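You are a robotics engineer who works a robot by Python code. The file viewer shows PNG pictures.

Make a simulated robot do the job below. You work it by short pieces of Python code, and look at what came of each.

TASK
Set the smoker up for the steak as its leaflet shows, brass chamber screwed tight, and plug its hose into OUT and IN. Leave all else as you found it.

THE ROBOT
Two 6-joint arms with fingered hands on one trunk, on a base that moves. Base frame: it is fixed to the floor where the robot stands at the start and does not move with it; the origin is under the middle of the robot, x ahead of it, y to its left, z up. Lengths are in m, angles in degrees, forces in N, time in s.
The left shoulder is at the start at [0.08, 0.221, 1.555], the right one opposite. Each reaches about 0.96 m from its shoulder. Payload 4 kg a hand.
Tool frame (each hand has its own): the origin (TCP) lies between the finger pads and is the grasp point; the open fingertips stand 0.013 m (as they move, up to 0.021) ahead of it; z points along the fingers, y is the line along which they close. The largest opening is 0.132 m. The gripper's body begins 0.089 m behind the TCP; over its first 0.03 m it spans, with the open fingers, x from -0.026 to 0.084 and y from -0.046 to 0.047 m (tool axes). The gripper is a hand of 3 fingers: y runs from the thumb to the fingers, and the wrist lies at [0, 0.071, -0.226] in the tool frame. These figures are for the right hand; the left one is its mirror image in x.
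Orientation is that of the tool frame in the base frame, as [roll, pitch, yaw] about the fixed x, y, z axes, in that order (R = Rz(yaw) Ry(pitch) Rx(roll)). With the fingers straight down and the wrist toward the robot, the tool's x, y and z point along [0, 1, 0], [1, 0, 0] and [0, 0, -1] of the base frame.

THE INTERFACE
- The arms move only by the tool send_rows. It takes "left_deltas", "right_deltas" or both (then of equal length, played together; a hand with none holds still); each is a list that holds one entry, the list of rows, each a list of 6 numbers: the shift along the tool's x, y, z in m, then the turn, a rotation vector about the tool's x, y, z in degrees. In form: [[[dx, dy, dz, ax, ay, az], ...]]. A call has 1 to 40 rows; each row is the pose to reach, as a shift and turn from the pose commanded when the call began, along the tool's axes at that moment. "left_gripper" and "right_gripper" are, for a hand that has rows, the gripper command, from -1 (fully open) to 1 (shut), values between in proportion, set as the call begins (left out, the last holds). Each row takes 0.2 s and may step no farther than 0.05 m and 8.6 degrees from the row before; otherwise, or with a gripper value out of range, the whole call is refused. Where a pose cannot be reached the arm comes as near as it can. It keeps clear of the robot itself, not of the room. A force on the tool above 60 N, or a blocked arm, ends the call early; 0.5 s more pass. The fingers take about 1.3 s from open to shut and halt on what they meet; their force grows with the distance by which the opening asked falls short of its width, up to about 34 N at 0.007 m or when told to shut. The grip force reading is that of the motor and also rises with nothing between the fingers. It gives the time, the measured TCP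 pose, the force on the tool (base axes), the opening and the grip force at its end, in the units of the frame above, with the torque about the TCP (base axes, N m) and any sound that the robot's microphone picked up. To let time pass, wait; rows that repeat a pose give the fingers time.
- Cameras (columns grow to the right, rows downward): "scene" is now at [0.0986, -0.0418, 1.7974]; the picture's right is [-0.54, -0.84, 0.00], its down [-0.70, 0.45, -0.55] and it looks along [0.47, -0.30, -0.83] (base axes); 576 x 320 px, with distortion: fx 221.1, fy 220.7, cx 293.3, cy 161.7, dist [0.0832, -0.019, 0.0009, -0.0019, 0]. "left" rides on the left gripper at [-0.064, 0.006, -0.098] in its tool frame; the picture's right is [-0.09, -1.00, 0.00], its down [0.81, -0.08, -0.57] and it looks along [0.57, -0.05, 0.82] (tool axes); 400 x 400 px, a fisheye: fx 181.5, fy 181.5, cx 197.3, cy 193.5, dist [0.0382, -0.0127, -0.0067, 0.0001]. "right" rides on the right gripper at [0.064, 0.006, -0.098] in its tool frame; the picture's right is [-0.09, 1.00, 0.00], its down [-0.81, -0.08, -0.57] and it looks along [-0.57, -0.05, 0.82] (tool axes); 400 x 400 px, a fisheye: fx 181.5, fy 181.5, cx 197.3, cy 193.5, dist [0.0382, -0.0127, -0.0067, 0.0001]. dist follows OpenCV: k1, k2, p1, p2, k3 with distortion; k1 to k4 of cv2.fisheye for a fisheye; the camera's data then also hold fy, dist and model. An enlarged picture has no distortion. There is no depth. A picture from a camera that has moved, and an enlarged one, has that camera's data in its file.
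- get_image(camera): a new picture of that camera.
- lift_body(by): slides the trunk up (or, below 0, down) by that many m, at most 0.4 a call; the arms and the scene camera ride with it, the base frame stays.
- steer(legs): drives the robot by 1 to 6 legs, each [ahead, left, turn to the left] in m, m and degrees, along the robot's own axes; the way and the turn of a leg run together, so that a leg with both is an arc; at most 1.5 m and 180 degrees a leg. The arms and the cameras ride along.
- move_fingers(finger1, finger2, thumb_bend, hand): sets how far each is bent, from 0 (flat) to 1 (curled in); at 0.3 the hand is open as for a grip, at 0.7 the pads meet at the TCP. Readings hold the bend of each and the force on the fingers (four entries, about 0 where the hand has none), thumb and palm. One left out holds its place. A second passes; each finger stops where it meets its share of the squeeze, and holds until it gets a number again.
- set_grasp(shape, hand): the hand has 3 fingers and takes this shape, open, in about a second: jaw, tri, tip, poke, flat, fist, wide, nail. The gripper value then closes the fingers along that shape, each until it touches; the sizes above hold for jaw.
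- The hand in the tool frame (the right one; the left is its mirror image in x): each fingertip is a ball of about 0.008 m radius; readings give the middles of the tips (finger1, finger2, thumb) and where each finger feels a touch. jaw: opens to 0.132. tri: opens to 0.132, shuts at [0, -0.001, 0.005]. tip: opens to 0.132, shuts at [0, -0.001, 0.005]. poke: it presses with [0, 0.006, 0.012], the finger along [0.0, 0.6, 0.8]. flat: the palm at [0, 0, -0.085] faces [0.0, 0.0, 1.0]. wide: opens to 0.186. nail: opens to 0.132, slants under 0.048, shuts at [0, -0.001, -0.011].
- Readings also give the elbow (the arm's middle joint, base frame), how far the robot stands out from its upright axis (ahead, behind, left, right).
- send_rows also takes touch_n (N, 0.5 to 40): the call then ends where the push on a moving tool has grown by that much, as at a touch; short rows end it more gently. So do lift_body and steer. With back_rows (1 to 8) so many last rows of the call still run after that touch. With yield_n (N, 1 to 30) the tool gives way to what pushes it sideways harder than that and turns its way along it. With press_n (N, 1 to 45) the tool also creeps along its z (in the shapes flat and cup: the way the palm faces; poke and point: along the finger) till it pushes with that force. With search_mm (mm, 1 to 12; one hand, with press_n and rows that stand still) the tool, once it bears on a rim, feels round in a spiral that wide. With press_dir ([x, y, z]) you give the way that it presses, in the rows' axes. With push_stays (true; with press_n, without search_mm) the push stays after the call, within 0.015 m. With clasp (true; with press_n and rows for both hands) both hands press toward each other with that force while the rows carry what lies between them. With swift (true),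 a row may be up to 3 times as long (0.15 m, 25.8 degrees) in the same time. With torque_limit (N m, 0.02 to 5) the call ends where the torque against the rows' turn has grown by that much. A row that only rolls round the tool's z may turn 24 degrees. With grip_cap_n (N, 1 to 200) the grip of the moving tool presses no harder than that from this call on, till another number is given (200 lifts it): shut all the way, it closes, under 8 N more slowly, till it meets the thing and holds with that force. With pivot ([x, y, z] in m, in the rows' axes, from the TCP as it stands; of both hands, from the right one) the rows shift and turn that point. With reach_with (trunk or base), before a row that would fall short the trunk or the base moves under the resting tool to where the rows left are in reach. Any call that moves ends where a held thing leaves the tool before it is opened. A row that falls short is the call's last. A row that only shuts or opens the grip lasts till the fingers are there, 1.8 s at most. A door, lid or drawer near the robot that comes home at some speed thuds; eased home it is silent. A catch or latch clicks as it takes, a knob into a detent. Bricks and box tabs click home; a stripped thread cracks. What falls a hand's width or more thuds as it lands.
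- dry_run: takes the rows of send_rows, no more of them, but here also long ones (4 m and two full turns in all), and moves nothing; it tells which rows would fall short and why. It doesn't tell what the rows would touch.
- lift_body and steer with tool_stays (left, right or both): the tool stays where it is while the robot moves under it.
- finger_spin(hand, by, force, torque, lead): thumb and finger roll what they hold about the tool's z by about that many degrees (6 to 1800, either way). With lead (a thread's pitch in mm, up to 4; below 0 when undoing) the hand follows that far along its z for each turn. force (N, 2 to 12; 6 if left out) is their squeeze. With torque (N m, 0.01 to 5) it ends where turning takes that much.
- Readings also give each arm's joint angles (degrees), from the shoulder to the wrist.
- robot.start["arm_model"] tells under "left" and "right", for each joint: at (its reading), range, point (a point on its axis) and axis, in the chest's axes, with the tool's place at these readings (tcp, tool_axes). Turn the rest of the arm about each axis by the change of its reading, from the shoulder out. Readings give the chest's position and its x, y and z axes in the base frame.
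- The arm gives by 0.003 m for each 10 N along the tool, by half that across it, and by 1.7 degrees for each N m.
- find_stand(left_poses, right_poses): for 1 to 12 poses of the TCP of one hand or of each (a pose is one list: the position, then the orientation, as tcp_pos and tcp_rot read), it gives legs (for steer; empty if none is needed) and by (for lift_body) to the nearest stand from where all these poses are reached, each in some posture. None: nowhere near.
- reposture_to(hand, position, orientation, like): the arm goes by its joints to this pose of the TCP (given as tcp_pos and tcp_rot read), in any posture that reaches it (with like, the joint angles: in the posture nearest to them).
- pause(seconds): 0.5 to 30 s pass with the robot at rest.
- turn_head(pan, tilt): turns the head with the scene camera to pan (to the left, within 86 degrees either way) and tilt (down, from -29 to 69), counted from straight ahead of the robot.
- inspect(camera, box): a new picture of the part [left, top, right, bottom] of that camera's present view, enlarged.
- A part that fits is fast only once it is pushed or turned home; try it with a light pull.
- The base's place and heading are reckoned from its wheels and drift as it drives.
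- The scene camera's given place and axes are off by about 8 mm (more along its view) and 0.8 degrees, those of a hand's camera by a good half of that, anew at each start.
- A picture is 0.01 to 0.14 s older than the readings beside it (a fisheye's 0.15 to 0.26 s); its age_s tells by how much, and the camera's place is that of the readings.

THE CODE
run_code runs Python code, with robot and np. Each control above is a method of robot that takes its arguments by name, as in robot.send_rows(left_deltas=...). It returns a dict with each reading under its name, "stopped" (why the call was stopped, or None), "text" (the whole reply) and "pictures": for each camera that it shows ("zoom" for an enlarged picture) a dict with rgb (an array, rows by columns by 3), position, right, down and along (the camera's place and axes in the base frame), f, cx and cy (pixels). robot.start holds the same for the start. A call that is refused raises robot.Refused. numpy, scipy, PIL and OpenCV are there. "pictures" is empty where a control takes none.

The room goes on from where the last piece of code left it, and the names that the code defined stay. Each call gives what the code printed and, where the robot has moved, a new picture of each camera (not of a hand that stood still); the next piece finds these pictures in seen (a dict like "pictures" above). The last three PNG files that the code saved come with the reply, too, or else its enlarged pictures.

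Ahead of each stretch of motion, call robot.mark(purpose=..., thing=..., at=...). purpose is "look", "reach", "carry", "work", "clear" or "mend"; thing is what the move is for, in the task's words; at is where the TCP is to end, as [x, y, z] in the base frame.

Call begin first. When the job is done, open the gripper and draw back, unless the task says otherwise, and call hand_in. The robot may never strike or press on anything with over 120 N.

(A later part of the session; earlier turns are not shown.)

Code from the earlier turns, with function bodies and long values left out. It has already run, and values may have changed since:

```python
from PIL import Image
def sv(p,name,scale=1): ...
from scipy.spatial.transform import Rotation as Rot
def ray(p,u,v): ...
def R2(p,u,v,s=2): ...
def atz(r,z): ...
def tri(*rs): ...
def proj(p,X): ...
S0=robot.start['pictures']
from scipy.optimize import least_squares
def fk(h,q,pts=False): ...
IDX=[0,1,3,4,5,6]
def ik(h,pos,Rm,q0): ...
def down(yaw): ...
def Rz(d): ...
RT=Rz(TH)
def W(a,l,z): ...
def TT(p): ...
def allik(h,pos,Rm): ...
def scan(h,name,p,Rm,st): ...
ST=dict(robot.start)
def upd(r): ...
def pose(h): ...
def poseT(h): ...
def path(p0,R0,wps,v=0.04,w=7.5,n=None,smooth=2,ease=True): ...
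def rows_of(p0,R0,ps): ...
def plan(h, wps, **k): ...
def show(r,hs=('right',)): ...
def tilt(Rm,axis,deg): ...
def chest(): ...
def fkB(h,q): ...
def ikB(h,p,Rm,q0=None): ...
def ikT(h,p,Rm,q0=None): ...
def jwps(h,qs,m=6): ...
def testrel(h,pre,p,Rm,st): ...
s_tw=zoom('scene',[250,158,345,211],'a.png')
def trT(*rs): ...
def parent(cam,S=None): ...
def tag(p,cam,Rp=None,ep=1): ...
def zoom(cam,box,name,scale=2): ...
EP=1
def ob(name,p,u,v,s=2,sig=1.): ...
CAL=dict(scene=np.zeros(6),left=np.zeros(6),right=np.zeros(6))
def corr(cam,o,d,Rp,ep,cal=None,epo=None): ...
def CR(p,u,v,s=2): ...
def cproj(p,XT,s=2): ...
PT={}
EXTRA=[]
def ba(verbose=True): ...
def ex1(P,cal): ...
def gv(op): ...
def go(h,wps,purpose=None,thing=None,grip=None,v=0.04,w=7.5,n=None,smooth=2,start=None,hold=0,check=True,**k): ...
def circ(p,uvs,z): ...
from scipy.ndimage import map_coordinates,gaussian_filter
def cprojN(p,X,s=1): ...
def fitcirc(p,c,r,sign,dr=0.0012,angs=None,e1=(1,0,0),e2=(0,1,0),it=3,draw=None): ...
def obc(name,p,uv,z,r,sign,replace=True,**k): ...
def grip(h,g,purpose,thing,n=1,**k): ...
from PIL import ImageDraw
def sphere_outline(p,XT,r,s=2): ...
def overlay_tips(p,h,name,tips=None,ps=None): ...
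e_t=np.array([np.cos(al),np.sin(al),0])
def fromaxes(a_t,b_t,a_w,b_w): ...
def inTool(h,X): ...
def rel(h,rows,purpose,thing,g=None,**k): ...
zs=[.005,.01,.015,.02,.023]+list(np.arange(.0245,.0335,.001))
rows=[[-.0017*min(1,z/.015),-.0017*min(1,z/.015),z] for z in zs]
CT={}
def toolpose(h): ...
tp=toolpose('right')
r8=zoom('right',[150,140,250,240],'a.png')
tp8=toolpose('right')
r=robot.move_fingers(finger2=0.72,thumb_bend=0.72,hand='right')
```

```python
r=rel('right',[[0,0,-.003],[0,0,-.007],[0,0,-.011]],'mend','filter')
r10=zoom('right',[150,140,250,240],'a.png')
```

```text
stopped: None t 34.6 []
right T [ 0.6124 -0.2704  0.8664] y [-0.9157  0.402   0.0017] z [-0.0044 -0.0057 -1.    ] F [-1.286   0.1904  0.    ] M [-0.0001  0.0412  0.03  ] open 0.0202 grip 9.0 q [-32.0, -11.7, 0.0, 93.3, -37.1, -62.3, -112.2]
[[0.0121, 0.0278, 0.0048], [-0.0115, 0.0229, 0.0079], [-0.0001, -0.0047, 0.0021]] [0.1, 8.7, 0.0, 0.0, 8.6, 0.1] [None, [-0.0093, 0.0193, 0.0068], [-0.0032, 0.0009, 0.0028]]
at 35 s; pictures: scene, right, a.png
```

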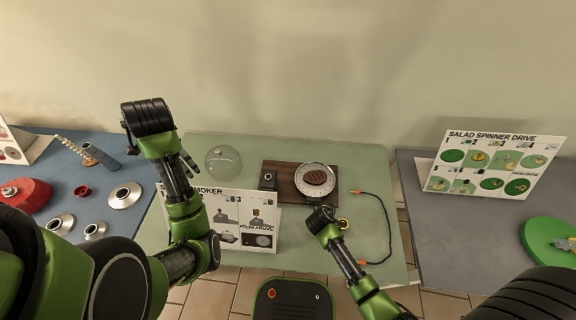

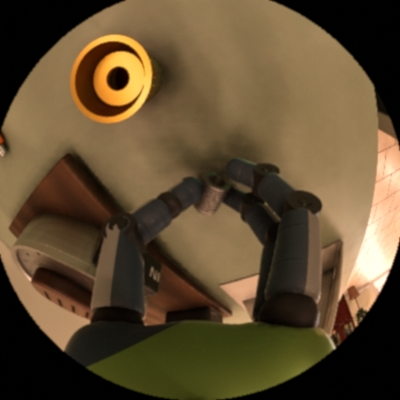

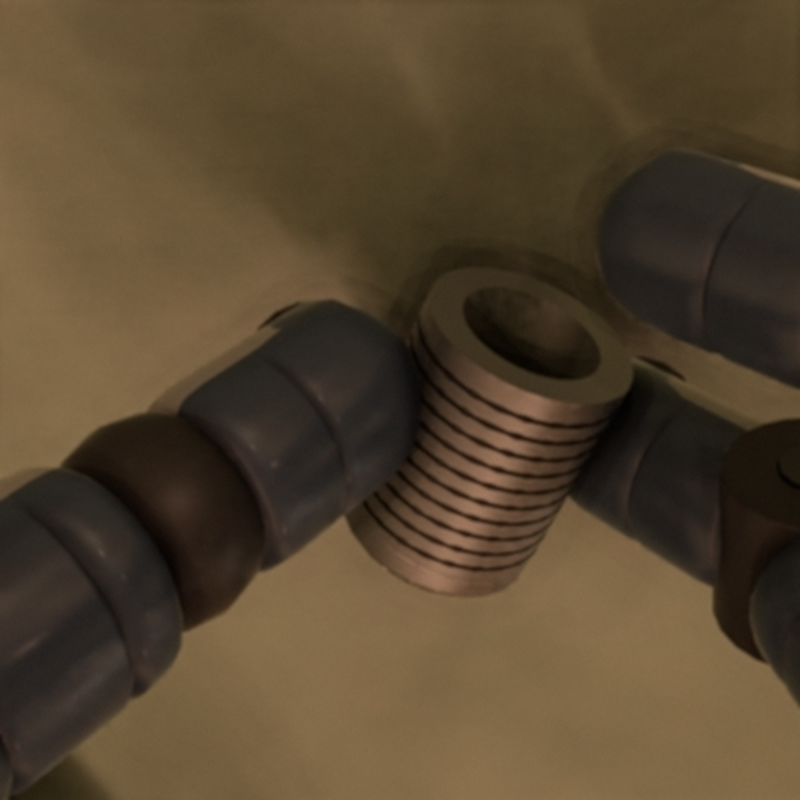

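```python
print(ST['right_bend'])
r=robot.pause(seconds=1);show(r);print(ST['right_fingertips'],ST['right_finger forces'],r.get('right_touch'),ST['right_bend'])
r10=zoom('right',[150,140,250,240],'a.png')
```

```text
[0.58, 0.6, 0.74]
stopped: None t 35.6 []
right T [ 0.6125 -0.2704  0.8668] y [-0.9157  0.402   0.0017] z [-0.0044 -0.0057 -1.    ] F [ 0.9473 -0.4824  0.5   ] M [-0.0412 -0.0001  0.01  ] open 0.0202 grip 8.7 q [-32.0, -11.7, 0.0, 93.4, -37.1, -62.3, -112.3]
[[0.0121, 0.0278, 0.0048], [-0.0115, 0.0229, 0.0079], [-0.0001, -0.0047, 0.0021]] [0.0, 8.6, 0.1, 0.0, 8.6, 0.0] [None, [-0.0089, 0.0189, 0.0074], [-0.0036, 0.0006, 0.0036]] [0.58, 0.6, 0.74]
at 36 s; pictures: scene, a.png
```

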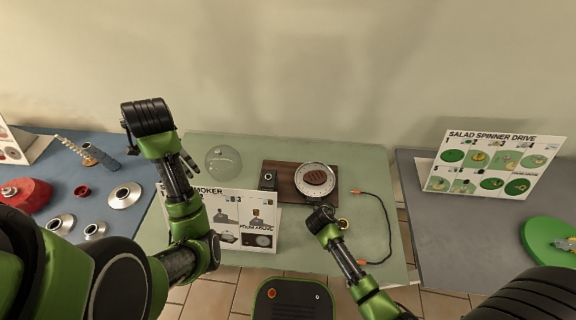

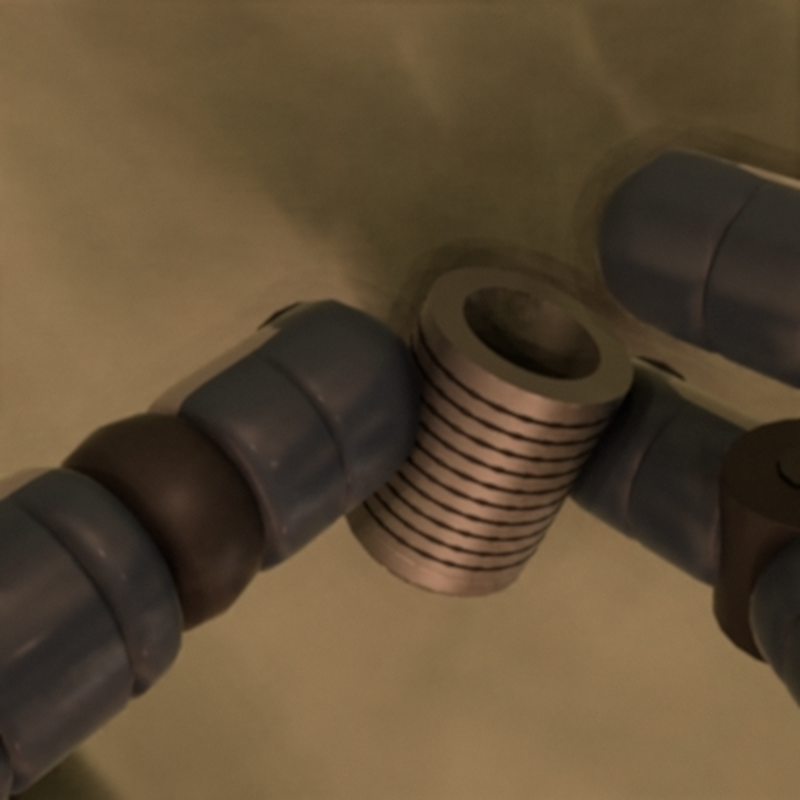

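```python
FT=[(r8,tp8,(72,398),(0.0007,-0.0292,0.004)),(r8,tp8,(678,457),(-0.0122,0.0259,0.0044)),(r8,tp8,(697,238),(0.0121,0.0278,0.0048))]
FTR=[(R2(p,*uv),p['Rp'],RT@(tp[0]+tp[1]@np.array(t))) for p,tp,uv,t in FT]
def ex2(P,cal):
    out=[(P['fil'][2]-0.8672)/.001]
    for (o,d),Rp_,X in FTR:
        o,d=corr('right',o,d,Rp_,EP,cal); out+=list(np.cross(X-o,d)/.001)
    return out
EXTRA.append(ex2); ba(False)
for k in ('fil','ch','chh','IN','sock','bFR','bBL','knob','pAr','d0'): print(k,PT[k])
tp=toolpose('right')
def toolray(p,tp,u,v):
    o,d=CR(p,u,v); return tp[1].T@(o-tp[0]),tp[1].T@d
def circ_res(ry,c,n,r):
    o,d=ry; X=o+d*((c-o)@n)/(d@n); w=X-c; rad=w/np.linalg.norm(w); tang=np.cross(n,rad); m=np.cross(d,tang); m/=np.linalg.norm(m)
    return (np.linalg.norm(w)-r)*abs(rad@m)
def sil_res(ry,c,n,r):
    o,d=ry; m=np.cross(d,n); m/=np.linalg.norm(m); return abs((c-o)@m)-r
def fit_filter(p,tp,inner,outer,sil,bot,x0=(0.004,0.014,0.005,0.4,0.0)):
    I,O,S_,B=[[toolray(p,tp,*uv) for uv in L] for L in(inner,outer,sil,bot)]
    def ax(x): return np.array([np.cos(x[3])*np.cos(x[4]),np.sin(x[3])*np.cos(x[4]),np.sin(x[4])])
    def f(x):
        c=x[:3];n=ax(x)
        return np.array([circ_res(y,c,n,x[5]) for y in I]+[circ_res(y,c,n,.01) for y in O]+[sil_res(y,c,n,.01) for y in S_]+[circ_res(y,c-n*x[6],n,.01) for y in B]+[(x[6]-.0245)*.3,(x[5]-.0066)])*1000
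    s=least_squares(f,[*x0,.0066,.0245],x_scale=[.001]*3+[.05]*2+[.001]*2); print(s.x,np.round(s.fun,2)); return s.x[:3],ax(s.x)
ftop,fax=fit_filter(r10,tp,[(464,310),(498,286),(560,305),(600,353),(565,379),(500,357)],[(422,310),(470,267),(560,285),(633,375),(585,405),(500,385),(440,345)],[(414,335),(349,515),(628,392),(522,568),(573,488)],[(365,548),(400,578),(460,596),(505,587)])
print(ftop,fax)
```

```text
scene [ 6.1364 -3.3606 -4.962 ] [0.3206 0.2452 0.5743]
left [ 2.0454 -2.1826  0.9997] [ 0.1261  0.1076 -0.4381]
right [ 3.4304  0.8405 -3.3367] [0.502  0.21   0.1297]
{0: array([ 0.0039, -0.0051, -0.0004])}
fil [ 0.6055 -0.282   0.8668]
ch [ 0.6151 -0.3574  0.8827]
chh [ 0.6151 -0.3575  0.8699]
IN [ 0.697  -0.2345  0.8753]
sock [ 0.7531 -0.035   0.9886]
bFR [ 0.6989 -0.3452  0.8516]
bBL [0.9202 0.0272 0.8514]
knob [0.8871 0.2142 0.9623]
pAr [ 0.483  -0.4498  0.8444]
d0 [ 0.8813 -0.2341  0.8965]
[ 0.0014  0.0138  0.0079  0.3846 -0.1008  0.0066  0.0257] [-0.07  0.12 -0.02  0.2  -0.03 -0.33  0.49 -0.08 -0.11  0.13 -0.02 -0.17
  0.29 -0.11 -0.65  0.37 -0.66  0.07  0.23  0.18 -0.05 -0.29  0.36 -0.03]
[0.0014 0.0138 0.0079] [ 0.9222  0.3733 -0.1006]
at 36 s; pictures: none, as the robot has not moved
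```

```python
def projfast(p,XT,s=1):
    c=CAL[p['cam']];Rr=Rot.from_rotvec(p['Rp']@c[3:]); A=Rr.as_matrix()@np.c_[p['right'],p['down'],p['along']]
    Y=(np.array(XT)@RT.T-(p['position']+p['Rp']@c[:3]))@A
    return (np.c_[p['cx']+p['f']*Y[:,0]/Y[:,2],p['cy']+p['f']*Y[:,1]/Y[:,2]]+.5)*s-.5
def refine_filter(p,tp,c0,n0,name,arc=(-45,70),sils=((-1,.018,.022),(1,.014,.022))):
    g=gaussian_filter(p['rgb'].astype(float).mean(2),0.6)
    def ax(x): return np.array([np.cos(x[3])*np.cos(x[4]),np.sin(x[3])*np.cos(x[4]),np.sin(x[4])])
    x=np.array([*c0,np.arctan2(n0[1],n0[0]),np.arcsin(n0[2]),.0065,.0028,.002])
    cam=toolray(p,tp,400,400)[0]
    def P(X,s=1): return projfast(p,tp[0]+np.atleast_2d(X)@tp[1].T,s)
    def prof(X): uv=P(X); return map_coordinates(g,[uv[:,1],uv[:,0]],order=1),uv
    for it in range(4):
        c=x[:3];n=ax(x); e1=(cam-c)-((cam-c)@n)*n;e1/=np.linalg.norm(e1);e2=np.cross(n,e1); obs=[]
        t=np.linspace(-1,1,21)[:,None]
        for k in range(10):
            for a in np.radians(np.linspace(*arc,10)):
                X=c-n*(x[6]+k*x[7])+.01*(np.cos(a)*e1+np.sin(a)*e2); pr,uv=prof(X+t*.0009*n); w=np.clip(pr.mean()-pr,0,None)**2+1e-9
                obs.append(('r',k,(uv*w[:,None]).sum(0)/w.sum()))
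        for a in np.radians(np.arange(0,360,12)):
            u=np.cos(a)*e1+np.sin(a)*e2; pr,uv=prof(c+x[5]*u+t*.001*u); w=np.clip(np.gradient(pr),0,None)**3+1e-9; obs.append(('i',0,(uv*w[:,None]).sum(0)/w.sum()))
        for sg,s0,s1 in sils:
            for s_ in np.linspace(s0,s1,8):
                u=sg*e2; pr,uv=prof(c-n*s_+.01*u+.0008*e1+t*.0009*u); w=np.abs(np.gradient(pr))**3+1e-9; obs.append(('s',0,(uv*w[:,None]).sum(0)/w.sum()))
        rays=[toolray(p,tp,*((o[2]+.5)*2-.5)) for o in obs]
        def f(x):
            c=x[:3];n=ax(x)
            return 1e4*np.array([circ_res(y,c-n*(x[6]+o[1]*x[7]),n,.01) if o[0]=='r' else circ_res(y,c,n,x[5]) if o[0]=='i' else sil_res(y,c,n,.01) for o,y in zip(obs,rays)]+[x[5]-.0065])
        s=least_squares(f,x,x_scale=[.001]*3+[.05]*2+[.001]*3,loss='soft_l1');x=s.x; print(x,np.median(abs(s.fun)))
    im=Image.fromarray(np.clip(p['rgb']*1.7,0,255).astype('uint8')).resize((800,800),Image.LANCZOS);dr=ImageDraw.Draw(im)
    c=x[:3];n=ax(x);aa=np.linspace(0,2*np.pi,60)[:,None];U=np.cos(aa)*e1+np.sin(aa)*e2
    for cc,rr in[(c,.01),(c,x[5]),(c-n*.024,.01)]: dr.line([tuple(q) for q in P(cc+rr*U,2)],fill=(0,255,255))
    for o in obs: u,v=(o[2]+.5)*2-.5; dr.ellipse([u-1,v-1,u+1,v+1],fill=(255,0,0))
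    im.save(name); return c,n
ftop2,fax2=refine_filter(r10,tp,ftop,fax,'a.png',arc=(-55,55));print(ftop2,fax2)
```

```text
[ 0.0004  0.0141  0.0095  0.4174 -0.0538  0.0068  0.0028  0.0021] 0.45116624915947323
[ 0.0007  0.014   0.009   0.4258 -0.0468  0.0068  0.0028  0.0021] 0.30416606508332855
[ 0.0014  0.014   0.0079  0.4286 -0.0503  0.0068  0.0027  0.002 ] 0.24403792266776822
[ 0.0017  0.0139  0.0074  0.4314 -0.0517  0.0067  0.0026  0.002 ] 0.21203700853792923
[0.0017 0.0139 0.0074] [ 0.9072  0.4176 -0.0516]
at 36 s; pictures: a.png
```

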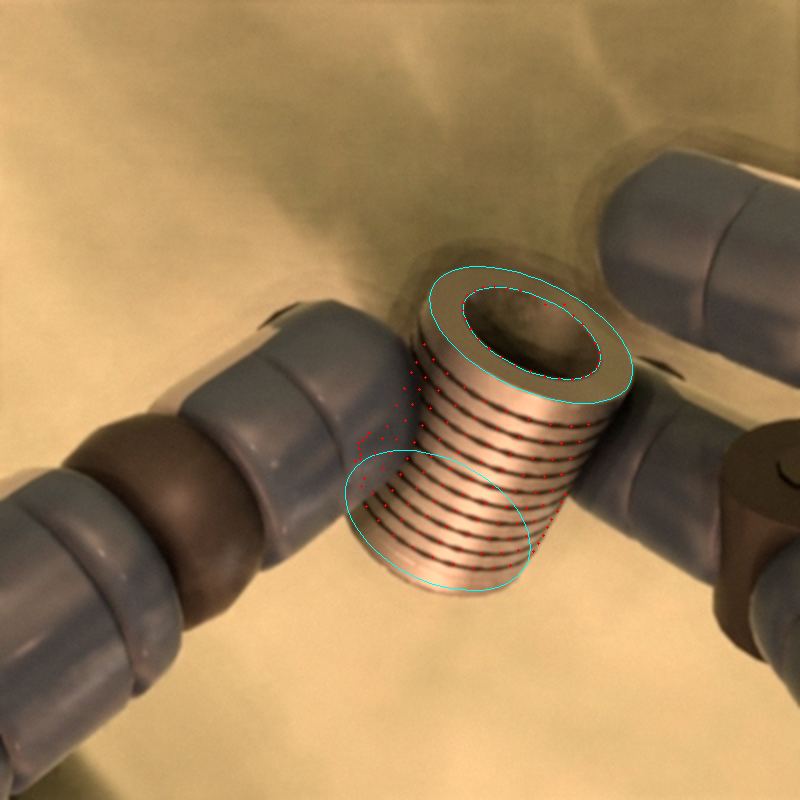

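```python
ZT=0.841
def sd_box(P,c,h,Rm=np.eye(3)):
    q=np.abs((P-c)@Rm)-h; return np.linalg.norm(np.maximum(q,0),axis=1)+np.minimum(q.max(1),0)
def sd_cyl(P,c,r,z0,z1):
    q=np.c_[np.hypot(P[:,0]-c[0],P[:,1]-c[1])-r,np.abs(P[:,2]-(z0+z1)/2)-(z1-z0)/2]; return np.linalg.norm(np.maximum(q,0),axis=1)+np.minimum(q.max(1),0)
lb=np.array([0.487,0,ZT]);lt=np.array([0.640,0,1.098]);lu=(lt-lb)/np.linalg.norm(lt-lb)
WORLD=dict(leaflet=lambda P:sd_box(P,(lb+lt)/2+[0,0.118,0],np.array([np.linalg.norm(lt-lb)/2,0.211,0.002]),np.c_[lu,[0,1,0],np.cross(lu,[0,1,0])]),
 table=lambda P:sd_box(P,np.array([0.78,-0.06,ZT-.02]),np.array([.35,.56,.02])),
 tower=lambda P:sd_box(P,np.array([PT['sock'][0],PT['sock'][1],0.91]),np.array([.042,.031,.063])),
 tray=lambda P:sd_cyl(P,(0.8085,-0.233),0.093,ZT,0.92),
 chamber=lambda P:sd_cyl(P,PT['ch'],0.022,ZT,0.883),
 dome=lambda P:sd_cyl(P,PT['knob'],0.09,ZT,0.935))
def hand_pts(h,op=0.04):
    s=1 if h=='right' else -1; L=[]
    y=op/2+.008
    for x in(.012,-.012): L+=[(x,y,.005,.008),(x,y+.016,-.012,.011),(x,min(y+.03,.065),-.04,.014),(x,.036,-.075,.014)]
    L+=[(0,-y,.005,.008),(0,-y-.016,-.012,.011),(0,-min(y+.03,.065),-.04,.014),(0,-.036,-.075,.014)]
    for z in(-.1,-.13): L+=[(0,yy,z,.029) for yy in(-.02,0,.02)]
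    L+=[(.062,yy,-.108,.024) for yy in(-.01,.02)]+[(.04,.006,-.115,.028),(0,.026,-.172,.042),(0,.05,-.2,.045),(0,.071,-.226,.05)]
    L=np.array(L);L[:,0]*=s;return L
def clear(h,ps,op=0.04,q=None,skip=(),every=1):
    c,A_=chest(); q=np.array(ST[h+'_joint angles']) if q is None else q; L=hand_pts(h,op)
    for i,(p,Rm) in enumerate(ps):
        q,er=ikT(h,p,Rm,q); J=np.array([TT(c+A_@x) for x in fk(h,q,1)[2]])
        P=np.r_[p+L[:,:3]@Rm.T,np.linspace(J[3],J[5],7)]; rad=np.r_[L[:,3],np.linspace(.065,.045,7)]
        D={k:f(P)-rad for k,f in WORLD.items() if k not in skip}
        if i%every==0 or i==len(ps)-1: print(i,p.round(3),np.round(q[IDX]).astype(int),round(er,3),{k:(round(float(d.min()),3),int(d.argmin())) for k,d in D.items() if d.min()<.05})
    return q
def upright(hd):
    zt_=np.array([0,0,1.]);zt_-=fax2*(zt_@fax2);zt_/=np.linalg.norm(zt_)
    return fromaxes(fax2,zt_,np.array([0,0,1.]),np.array([np.cos(np.radians(hd)),np.sin(np.radians(hd)),0]))
Rs=upright(60); sk=PT['sock']; ph=sk+[0,0,0.026+0.014]-Rs@ftop2
p0,R0=poseT('right'); q0=np.array(ST['right_joint angles']); q1,er=ikT('right',ph,Rs,[-20,10,0,60,85,-70,-36]);print(q1,er)
def RQ(t): return RT.T@fkB('right',q0+(q1-q0)*t)[1]
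wps=[(p0+[0.003,0,0.05],RQ(.05)),((0.645,-0.25,0.975),RQ(.25)),((0.685,-0.205,1.025),RQ(.5)),((0.72,-0.14,1.04),RQ(.75)),(ph+[-0.005,-0.03,0.008],RQ(.95)),(ph,Rs)]
ps=path(p0,R0,wps,v=0.03,w=6);clear('right',ps,every=2)
print(robot.dry_run(right_deltas=[rows_of(p0,R0,ps)])['text'])
```

```text
[-19.0719   7.7897   0.      66.9012  75.2208 -74.6926 -29.0038] 3.5433753216041406e-11
0 [ 0.613 -0.27   0.883] [ -30  -12   96  -34  -64 -114] 0.0 {'table': (0.028, 8), 'tray': (0.048, 10), 'chamber': (0.046, 9)}
2 [ 0.619 -0.268  0.922] [ -25  -12  103  -25  -70 -117] 0.0 {}
4 [ 0.627 -0.262  0.94 ] [ -20  -10  105  -18  -75 -117] 0.0 {}
6 [ 0.636 -0.256  0.958] [ -16   -8  106  -10  -79 -115] 0.0 {}
8 [ 0.645 -0.249  0.974] [ -12   -6  106   -4  -83 -111] 0.0 {}
10 [ 0.655 -0.239  0.987] [ -10   -4  104    2  -87 -106] 0.0 {}
12 [ 0.664 -0.228  0.999] [ -7  -2 102   8 -91 -99] 0.0 {}
14 [ 0.674 -0.218  1.011] [ -6  -1 100  13 -93 -92] 0.0 {}
16 [ 0.683 -0.206  1.022] [ -5   0  99  19 -95 -85] 0.0 {}
18 [ 0.692 -0.192  1.028] [ -4   2  96  25 -96 -77] 0.0 {}
20 [ 0.701 -0.176  1.032] [ -4   2  92  31 -96 -69] 0.0 {}
22 [ 0.709 -0.16   1.035] [ -5   3  90  37 -95 -61] 0.0 {}
24 [ 0.718 -0.144  1.039] [ -6   3  87  44 -93 -53] 0.0 {}
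26 [ 0.723 -0.123  1.038] [ -8   4  83  50 -90 -46] 0.0 {}
28 [ 0.728 -0.1    1.034] [-11   4  79  57 -86 -40] 0.0 {'tower': (0.04, 8)}
30 [ 0.732 -0.077  1.031] [-14   5  75  64 -82 -34] 0.0 {'leaflet': (0.035, 18), 'tower': (0.027, 9)}
32 [ 0.737 -0.046  1.024] [-18   7  69  73 -76 -30] 0.0 {'leaflet': (0.008, 18), 'tower': (0.024, 9)}
33 [ 0.739 -0.036  1.022] [-19   8  67  75 -75 -29] 0.0 {'leaflet': (0.003, 18), 'tower': (0.023, 9)}
every row is in reach
right fingertips at the last pose, as now bent (base frame): [[0.725, -0.226, 1.046], [0.73, -0.228, 1.022], [0.704, -0.212, 1.021]]
at 36 s; pictures: scene
```

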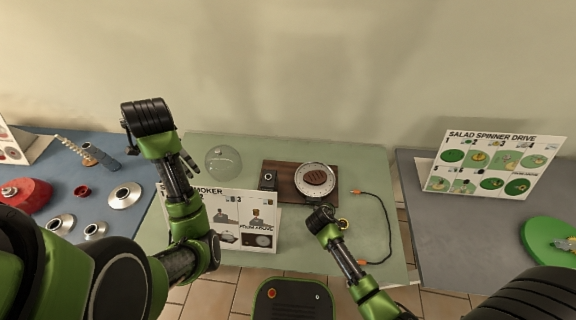

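```python
for hd in(72,78,84):
    Rs=upright(hd); print(hd); clear('right',[(sk+[0,0,0.026+dz]-Rs@ftop2,Rs) for dz in(.014,-.012)],q=q1)
```

```text
72
0 [ 0.739 -0.039  1.022] [-16  16  56  72 -88 -36] 0.0 {'leaflet': (0.026, 18), 'tower': (0.023, 9)}
1 [ 0.739 -0.039  0.996] [-16  19  47  72 -86 -42] 0.0 {'leaflet': (0.037, 18), 'tower': (0.003, 8)}
78
0 [ 0.74  -0.04   1.022] [-15  21  48  70 -93 -40] 0.0 {'leaflet': (0.038, 18), 'tower': (0.023, 9)}
1 [ 0.74  -0.04   0.996] [-15  25  37  69 -91 -47] 0.0 {'leaflet': (0.048, 18), 'tower': (0.003, 8)}
84
0 [ 0.74  -0.041  1.022] [-14  27  38  66 -97 -46] 0.0 {'tower': (0.022, 9)}
1 [ 0.74  -0.041  0.996] [-14  37  15  65 -92 -59] 0.0 {'tower': (0.002, 9), 'tray': (0.049, 15)}
at 36 s; pictures: none, as the robot has not moved
```

```python
Rs=upright(78); ph=sk+[0,0,0.026+0.012]-Rs@ftop2
q1,er=ikT('right',ph,Rs,q1)
wps=[(p0+[0.003,0,0.05],RQ(.05)),((0.645,-0.25,0.975),RQ(.25)),((0.69,-0.205,1.02),RQ(.5)),((0.725,-0.14,1.035),RQ(.75)),(ph+[-0.002,-0.03,0.008],RQ(.95)),(ph,Rs)]
ps=path(p0,R0,wps,v=0.035,w=7);print(len(ps));clear('right',ps,every=4)
r=go('right',wps,'carry','filter',v=0.035,w=7)
print(ST['right_fingertips'],ST['right_finger forces'],r.get('right_touch'))
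r11=zoom('right',[150,140,250,240],'a.png'); tp=toolpose('right')
l11=zoom('left',[105,175,165,235],'b.png')
s11=zoom('scene',[248,160,298,188],'c.png')
```

```text
27
0 [ 0.614 -0.27   0.885] [ -30  -12   97  -34  -65 -115] 0.0 {'table': (0.03, 8), 'tray': (0.048, 10), 'chamber': (0.046, 9)}
4 [ 0.632 -0.259  0.949] [ -20   -7  104  -17  -81 -116] 0.0 {}
8 [ 0.655 -0.24   0.985] [ -12    0  100   -3  -95 -107] 0.0 {}
12 [ 0.683 -0.212  1.013] [  -8    7   93   11 -104  -91] 0.0 {}
16 [ 0.706 -0.176  1.027] [  -6   12   83   26 -107  -73] 0.0 {}
20 [ 0.726 -0.132  1.034] [  -7   15   72   43 -105  -55] 0.0 {}
24 [ 0.737 -0.074  1.027] [-11  18  57  61 -98 -43] 0.0 {'tower': (0.027, 9)}
26 [ 0.74 -0.04  1.02] [-15  21  48  69 -93 -41] 0.0 {'leaflet': (0.039, 18), 'tower': (0.021, 9)}
stopped: None t 42.3 []
right T [ 0.7389 -0.0406  1.0214] y [ 0.8921 -0.1664  0.4201] z [ 0.2039  0.9779 -0.0456] F [-0.4625  0.605   0.2   ] M [ 0.0023  0.0315 -0.02  ] open 0.02 grip 8.7 q [-15.1, 19.9, 0.0, 50.0, 69.7, -93.3, -40.3]
[[0.0121, 0.0278, 0.0048], [-0.0124, 0.0248, 0.0086], [0.0002, -0.004, 0.0018]] [0.0, 8.6, 0.1, 0.0, 8.7, 0.0] [None, [-0.0089, 0.0198, 0.0068], [-0.0028, 0.0015, 0.0031]]
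at 42 s; pictures: scene, right, a.png, b.png, c.png
```

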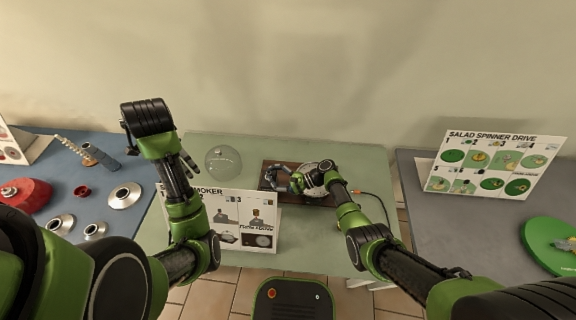

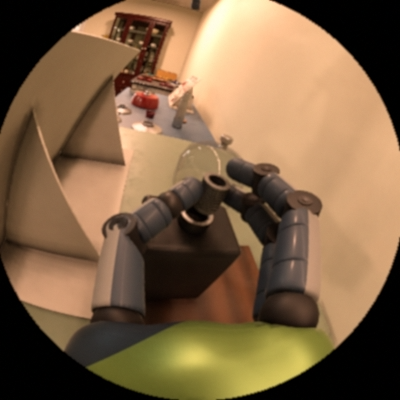

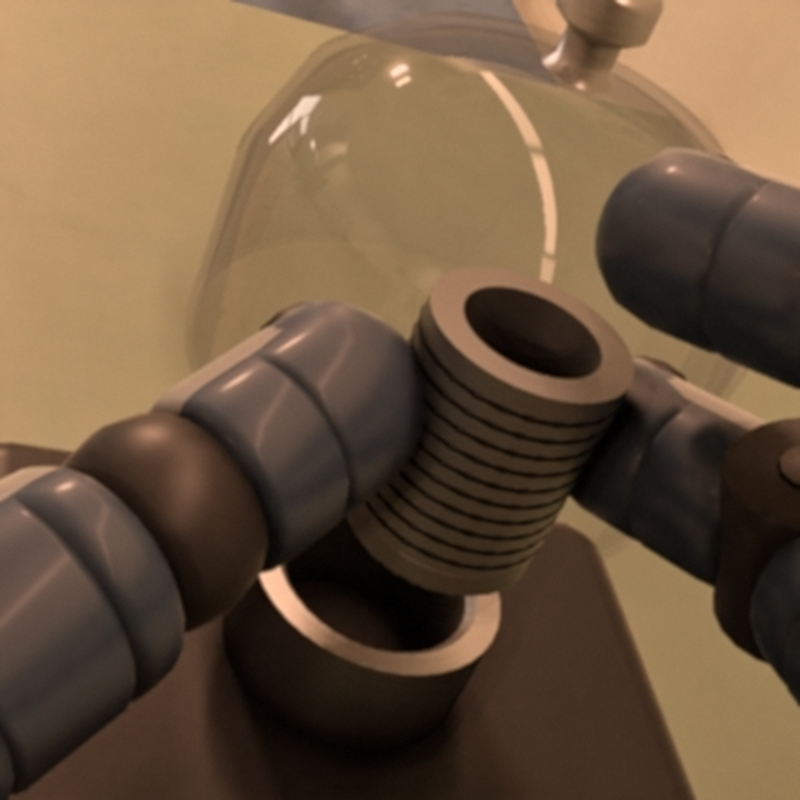

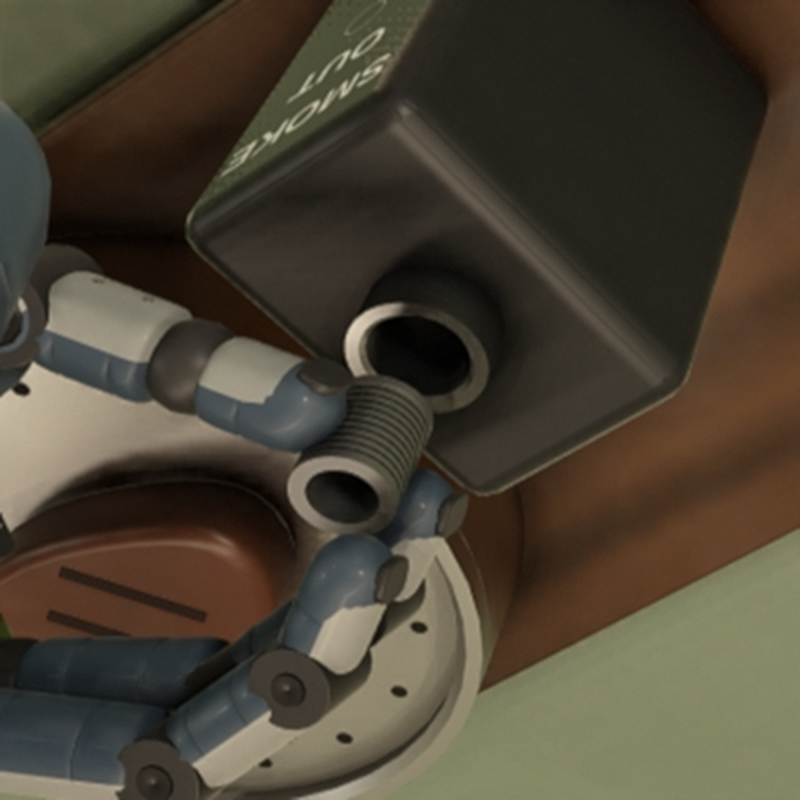

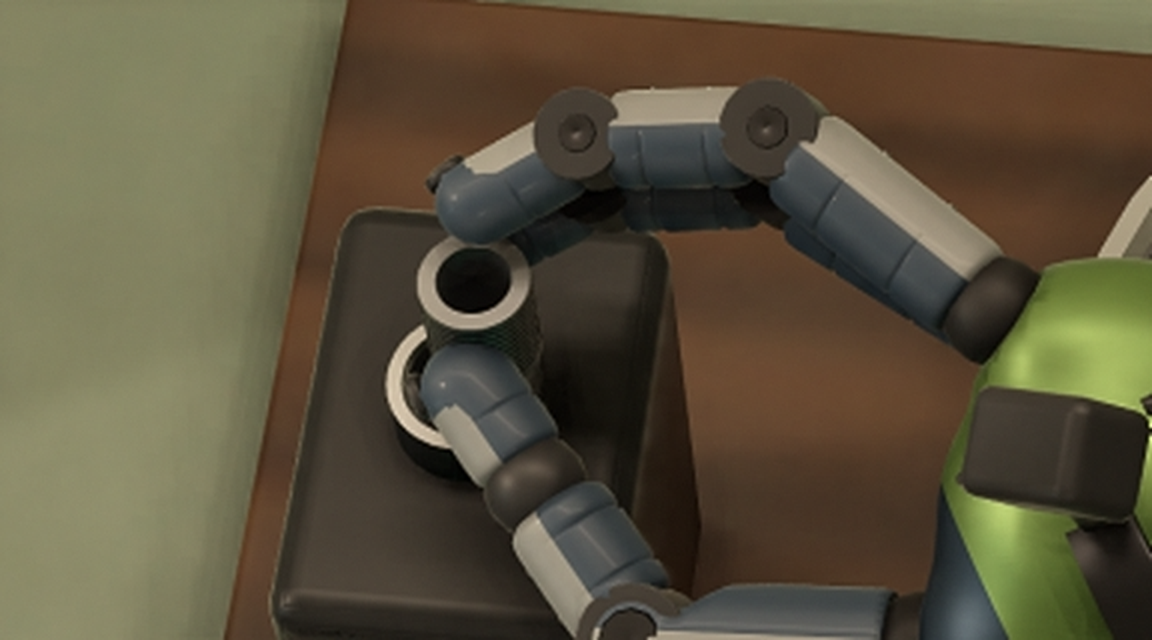

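```python
zs=0.9886
def angs_vis(p,c,r,ok):
    out=[]
    for a in range(0,360,6):
        uv=cproj(p,np.array(c)+r*np.array([np.cos(np.radians(a)),np.sin(np.radians(a)),0]))
        if ok(*uv): out.append(a)
    return out
c0=atz(CR(r11,378,590),zs)
an=angs_vis(r11,c0,.0142,lambda u,v: v>600 and u>270)
cs_r,rs_,e_=fitcirc(r11,c0,.0142,-1,angs=an,dr=.0015);print('sock right',cs_r,rs_,e_,len(an))
c0=atz(CR(l11,418,357),zs); an=angs_vis(l11,c0,.0142,lambda u,v: v<365 or u>445)
cs_l,rs_,e_=fitcirc(l11,c0,.0142,-1,angs=an);print('sock left',cs_l,rs_,e_)
print('sock BA',PT['sock'],'scene',fitcirc(s_tw,atz(CR(s_tw,220,224),zs),.0142,-1))
rays=[]
for p,uv in[(r11,(532,333)),(l11,(342,496)),(s11,(474,283))]:
    c,rr_,e_=fitcirc(p,atz(CR(p,*uv),1.027),.0067,1,dr=.001);print(p['cam'],c,rr_,e_); rays.append(CR(p,*cproj(p,c)))
ft,er=tri(*rays);print('filter top',ft,er,'pred',tp[0]+tp[1]@ftop2,'axis',tp[1]@fax2)
im=Image.fromarray(l11['rgb']).resize((800,800),Image.LANCZOS);dr=ImageDraw.Draw(im)
aa=np.linspace(0,2*np.pi,60);U=np.c_[np.cos(aa),np.sin(aa),0*aa]
ftl=atz(rays[1],ft[2])
for cc,rr in[(ftl,.01),(ftl-[0,0,.024],.01)]: dr.line([tuple(q) for q in projfast(l11,cc+rr*U,2)],fill=(0,255,255))
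im.save('a.png')
r11b=zoom('right',[0,90,190,320],'b.png')
```

```text
sock right [ 0.7527 -0.0347  0.9886] 0.011423077390574007 0.00039812185610680825 27
sock left [ 0.7546 -0.0342  0.9886] 0.014477738979763063 6.678469350235826e-05
sock BA [ 0.7531 -0.035   0.9886] scene (array([ 0.7532, -0.0346,  0.9886]), np.float64(0.014301405808786402), 0.00011631113183058553)
right [ 0.7539 -0.0342  1.027 ] 0.006844146646295945 7.137669274658465e-05
left [ 0.7554 -0.0391  1.027 ] 0.006775895494548176 7.662139298382498e-05
scene [ 0.7527 -0.0402  1.027 ] 0.006673374908194088 3.548332659111895e-05
filter top [ 0.753  -0.0385  1.0284] [0.0016, 0.0019, 0.0021] pred [ 0.7527 -0.0363  1.0283] axis [-0.0005 -0.002   1.    ]
at 42 s; pictures: a.png, b.png
```

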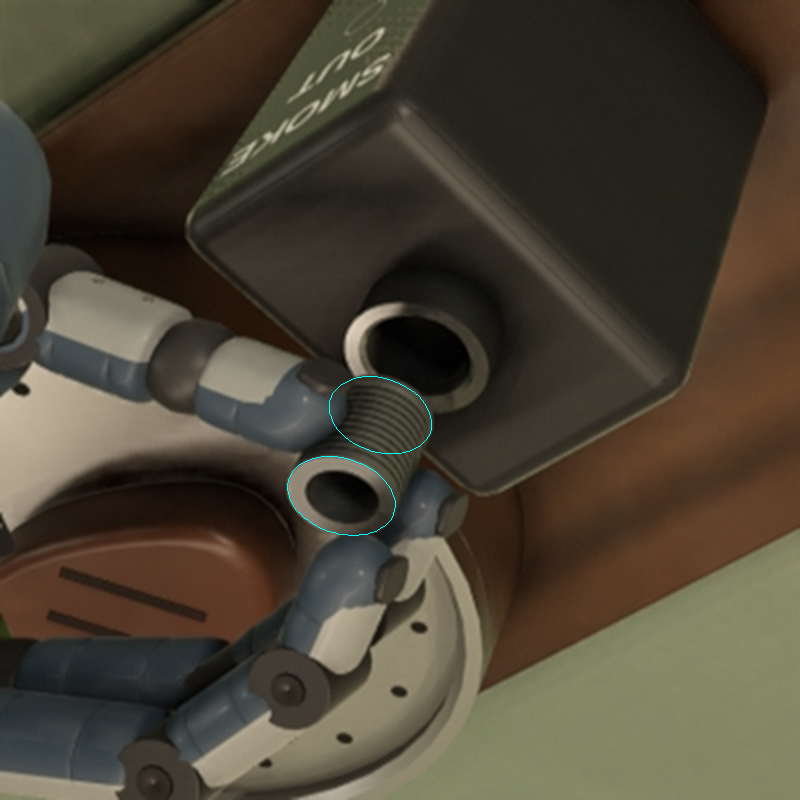

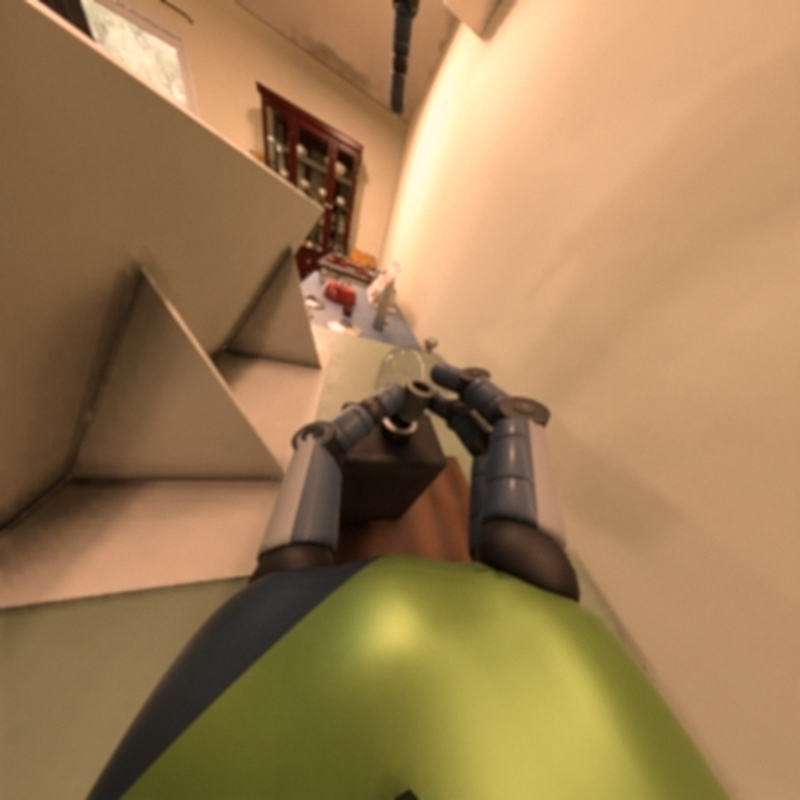

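```python
for z in(.986,.9886,.991):
    print(circ(r11,[(260,575),(280,618),(330,656),(400,675),(460,668),(495,638),(499,600)],z))
c,_=circ(r11,[(260,575),(280,618),(330,656),(400,675),(460,668),(495,638),(499,600)],zs)
an=angs_vis(r11,c,.0144,lambda u,v: v>605 and u>270)
cs_r,rs_,e_=fitcirc(r11,c,.0144,-1,angs=an,dr=.001);print(cs_r,rs_,e_)
socks=[cs_r,cs_l,np.array([0.7532,-0.0346,zs])]
print(tri(*[(o-s,d) for (o,d),s in zip(rays,socks)]))
```

```text
(array([ 0.7542, -0.027 ,  0.986 ]), 0.01491492846071065)
(array([ 0.7528, -0.0297,  0.9886]), 0.014543179202161251)
(array([ 0.7515, -0.0321,  0.991 ]), 0.014200026040461946)
[ 0.7529 -0.0293  0.9886] 0.014586197461234558 3.8048860272963704e-05
(array([ 0.0005, -0.0052,  0.0382]), [0.0005, 0.0004, 0.0008])
at 42 s; pictures: none, as the robot has not moved
```

```python
def relT(h,ds,purpose,thing,g=None,**k):
    Rm=poseT(h)[1]
    return rel(h,[list(Rm.T@np.array(d[:3],float))+(list(Rm.T@np.array(d[3:],float)) if len(d)>3 else []) for d in ds],purpose,thing,g,**k)
r=relT('right',[(-.0003,.003,-.004),(-.0005,.0052,-.008),(-.0005,.0052,-.010)],'carry','filter')
r12=zoom('right',[150,140,250,240],'a.png')
l12=zoom('left',[105,175,165,235],'b.png')
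s12=zoom('scene',[248,160,298,188],'c.png')
rays=[]
for p in(r12,l12,s12):
    c,rr_,e_=fitcirc(p,{'right':cs_r,'left':cs_l,'scene':socks[2]}[p['cam']]+[0,0,.0282],.0067,1,dr=.002);print(p['cam'],c,rr_,e_); rays.append(CR(p,*cproj(p,c)))
print(tri(*[(o-s,d) for (o,d),s in zip(rays,socks)]))
```

```text
stopped: None t 43.2 []
right T [ 0.7381 -0.0346  1.0112] y [ 0.8919 -0.1667  0.4203] z [ 0.2036  0.9781 -0.0442] F [0.751  0.2932 0.    ] M [-0.0145 -0.0243  0.02  ] open 0.02 grip 8.0 q [-15.7, 21.2, 0.0, 46.2, 69.8, -91.9, -42.4]
[[0.0121, 0.0278, 0.0048], [-0.0124, 0.0248, 0.0086], [0.0002, -0.004, 0.0018]] [0.0, 8.6, 0.0, 0.1, 8.7, 0.0] [None, [-0.0093, 0.0191, 0.007], [-0.0025, 0.0009, 0.0034]]
right [ 0.7535 -0.0284  1.0168] 0.006933033861595654 5.066468284770087e-05
left [ 0.7541 -0.0358  1.0168] 0.006799325549162593 5.450430764288895e-05
scene [ 0.7521 -0.0348  1.0168] 0.006693522266300937 4.4899387973845045e-05
(array([-0.001 , -0.0006,  0.0292]), [0.0006, 0.0001, 0.0006])
at 43 s; pictures: scene, right, a.png, b.png, c.png
```

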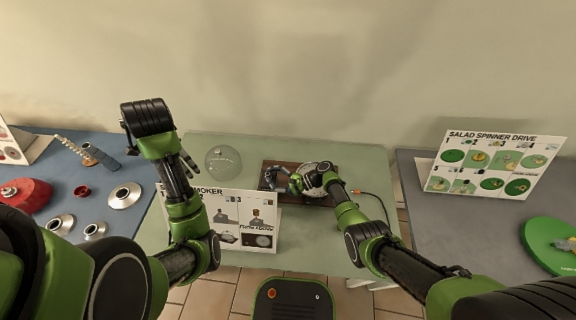

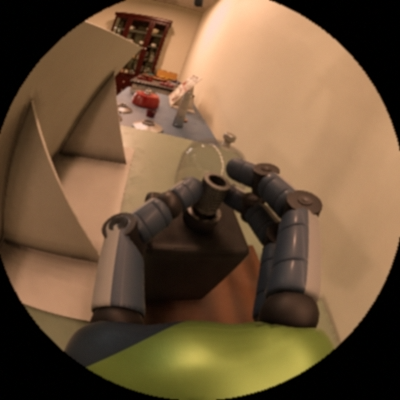

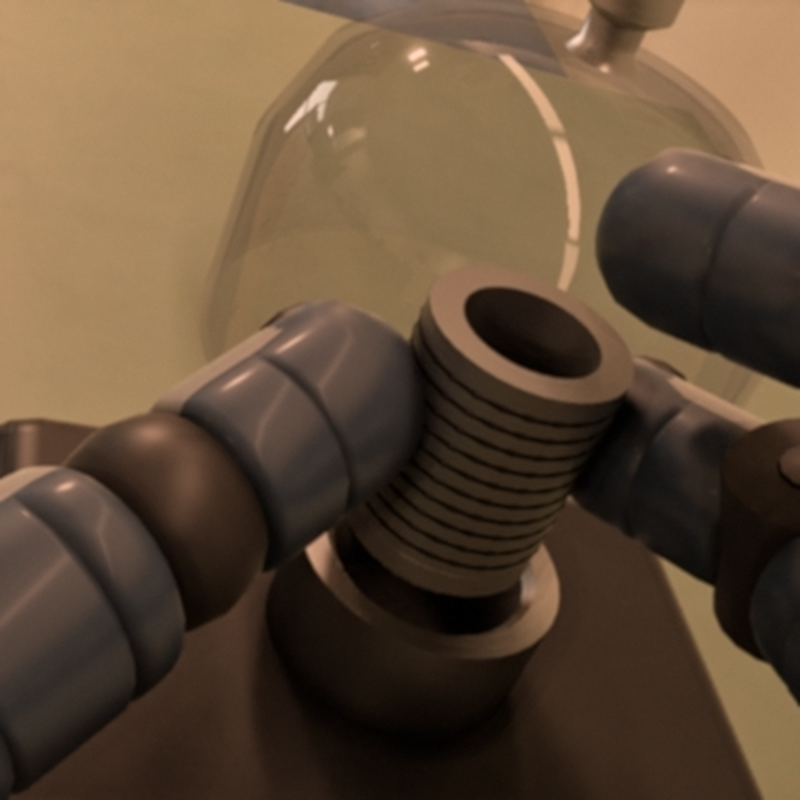

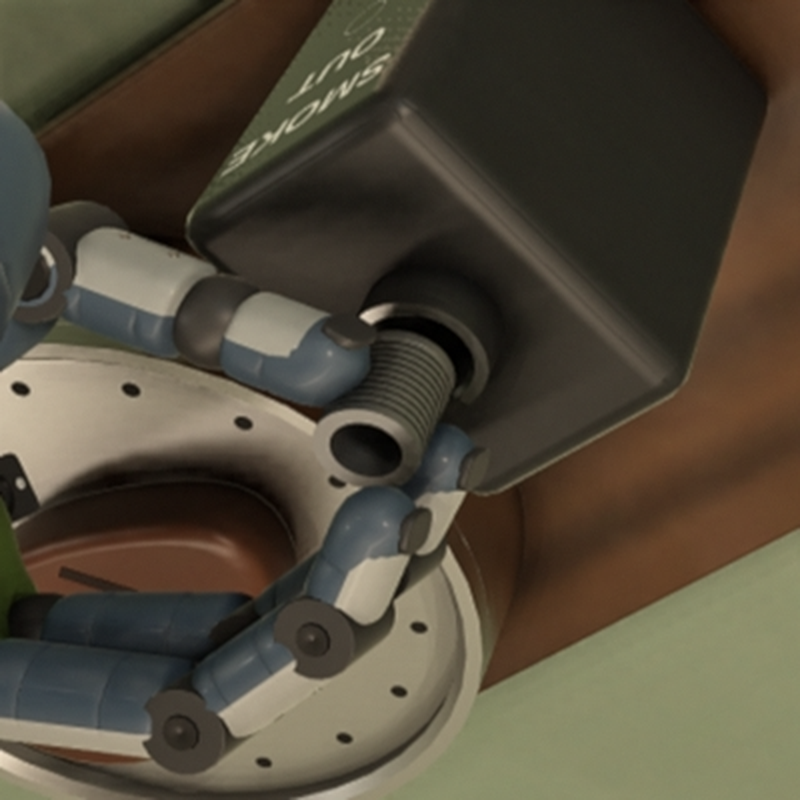

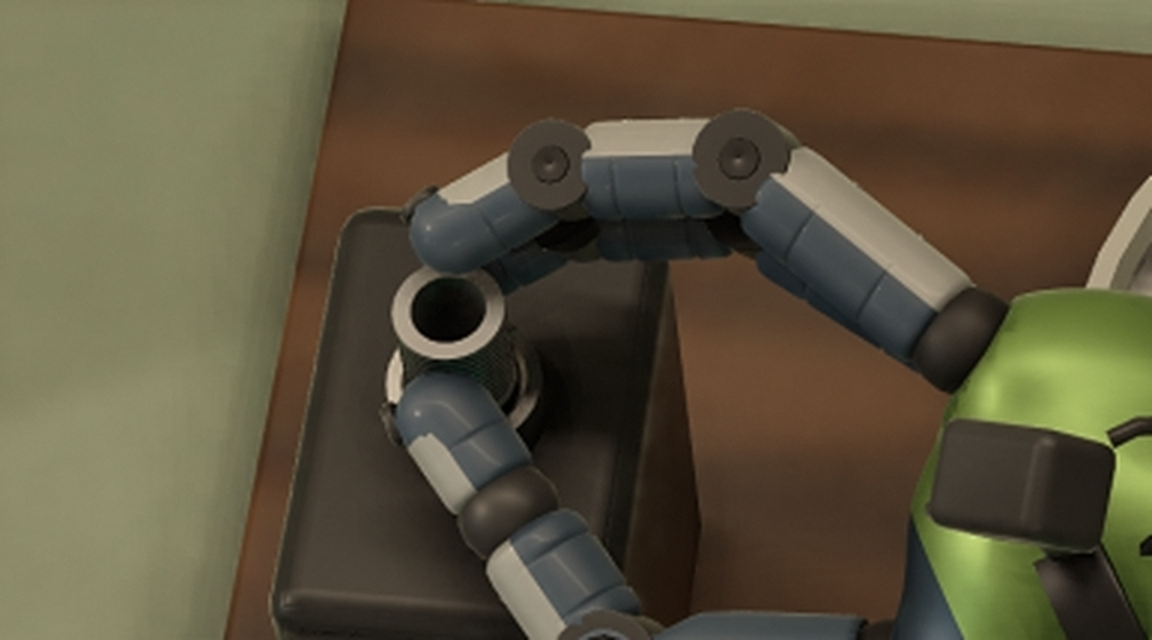

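```python
r=relT('right',[(.0008,.0004,-z) for z in np.arange(.001,.0161,.0012)],'carry','filter',touch_n=3)
print([l for l in r['text'].split('\n') if 'touch in' in l])
r13=zoom('right',[150,140,250,240],'a.png')
l13=zoom('left',[105,175,165,235],'b.png')
s13=zoom('scene',[248,160,298,188],'c.png')
def ftop_meas(ps,h):
    rays=[]
    for p in ps:
        c,rr_,e_=fitcirc(p,{'left':cs_l,'scene':socks[2]}[p['cam']]+[0,0,h],.0067,1,dr=.003);print(p['cam'],c,rr_,e_); o,d=CR(p,*cproj(p,c)); rays.append((o-{'left':cs_l,'scene':socks[2]}[p['cam']],d))
    print(tri(*rays))
ftop_meas((l13,s13),0.0292-(1.0112-poseT('right')[0][2]))
```

```text
stopped: stopped in row 11 (right hand): the force on the tool changed by as much as was asked; the commanded pose now lies on the row's line, as far along as the tool got t 45.9 []
right T [ 0.7379 -0.0357  1.0025] y [ 0.8921 -0.1664  0.4201] z [ 0.2039  0.9779 -0.0456] F [-0.4368  0.0958  1.4   ] M [-0.0025  0.0097 -0.01  ] open 0.0193 grip 9.7 q [-15.6, 22.9, 0.0, 41.6, 69.7, -91.0, -45.2]
[[0.0121, 0.0278, 0.0048], [-0.0124, 0.0248, 0.0086], [0.0, -0.0046, 0.0016]] [0.1, 8.7, 0.0, 0.1, 10.8, 0.1] [None, [-0.0097, 0.0191, 0.0075], [-0.0028, 0.0005, 0.003]]
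[]
left [ 0.754  -0.0333  1.0091] 0.006695494786226517 6.396995229857733e-05
scene [ 0.7518 -0.0361  1.0091] 0.00666948185725658 4.98252345991438e-05
(array([ 0.0001, -0.001 ,  0.0182]), [0.0002, 0.0002])
at 46 s; pictures: scene, right, a.png, b.png, c.png
```

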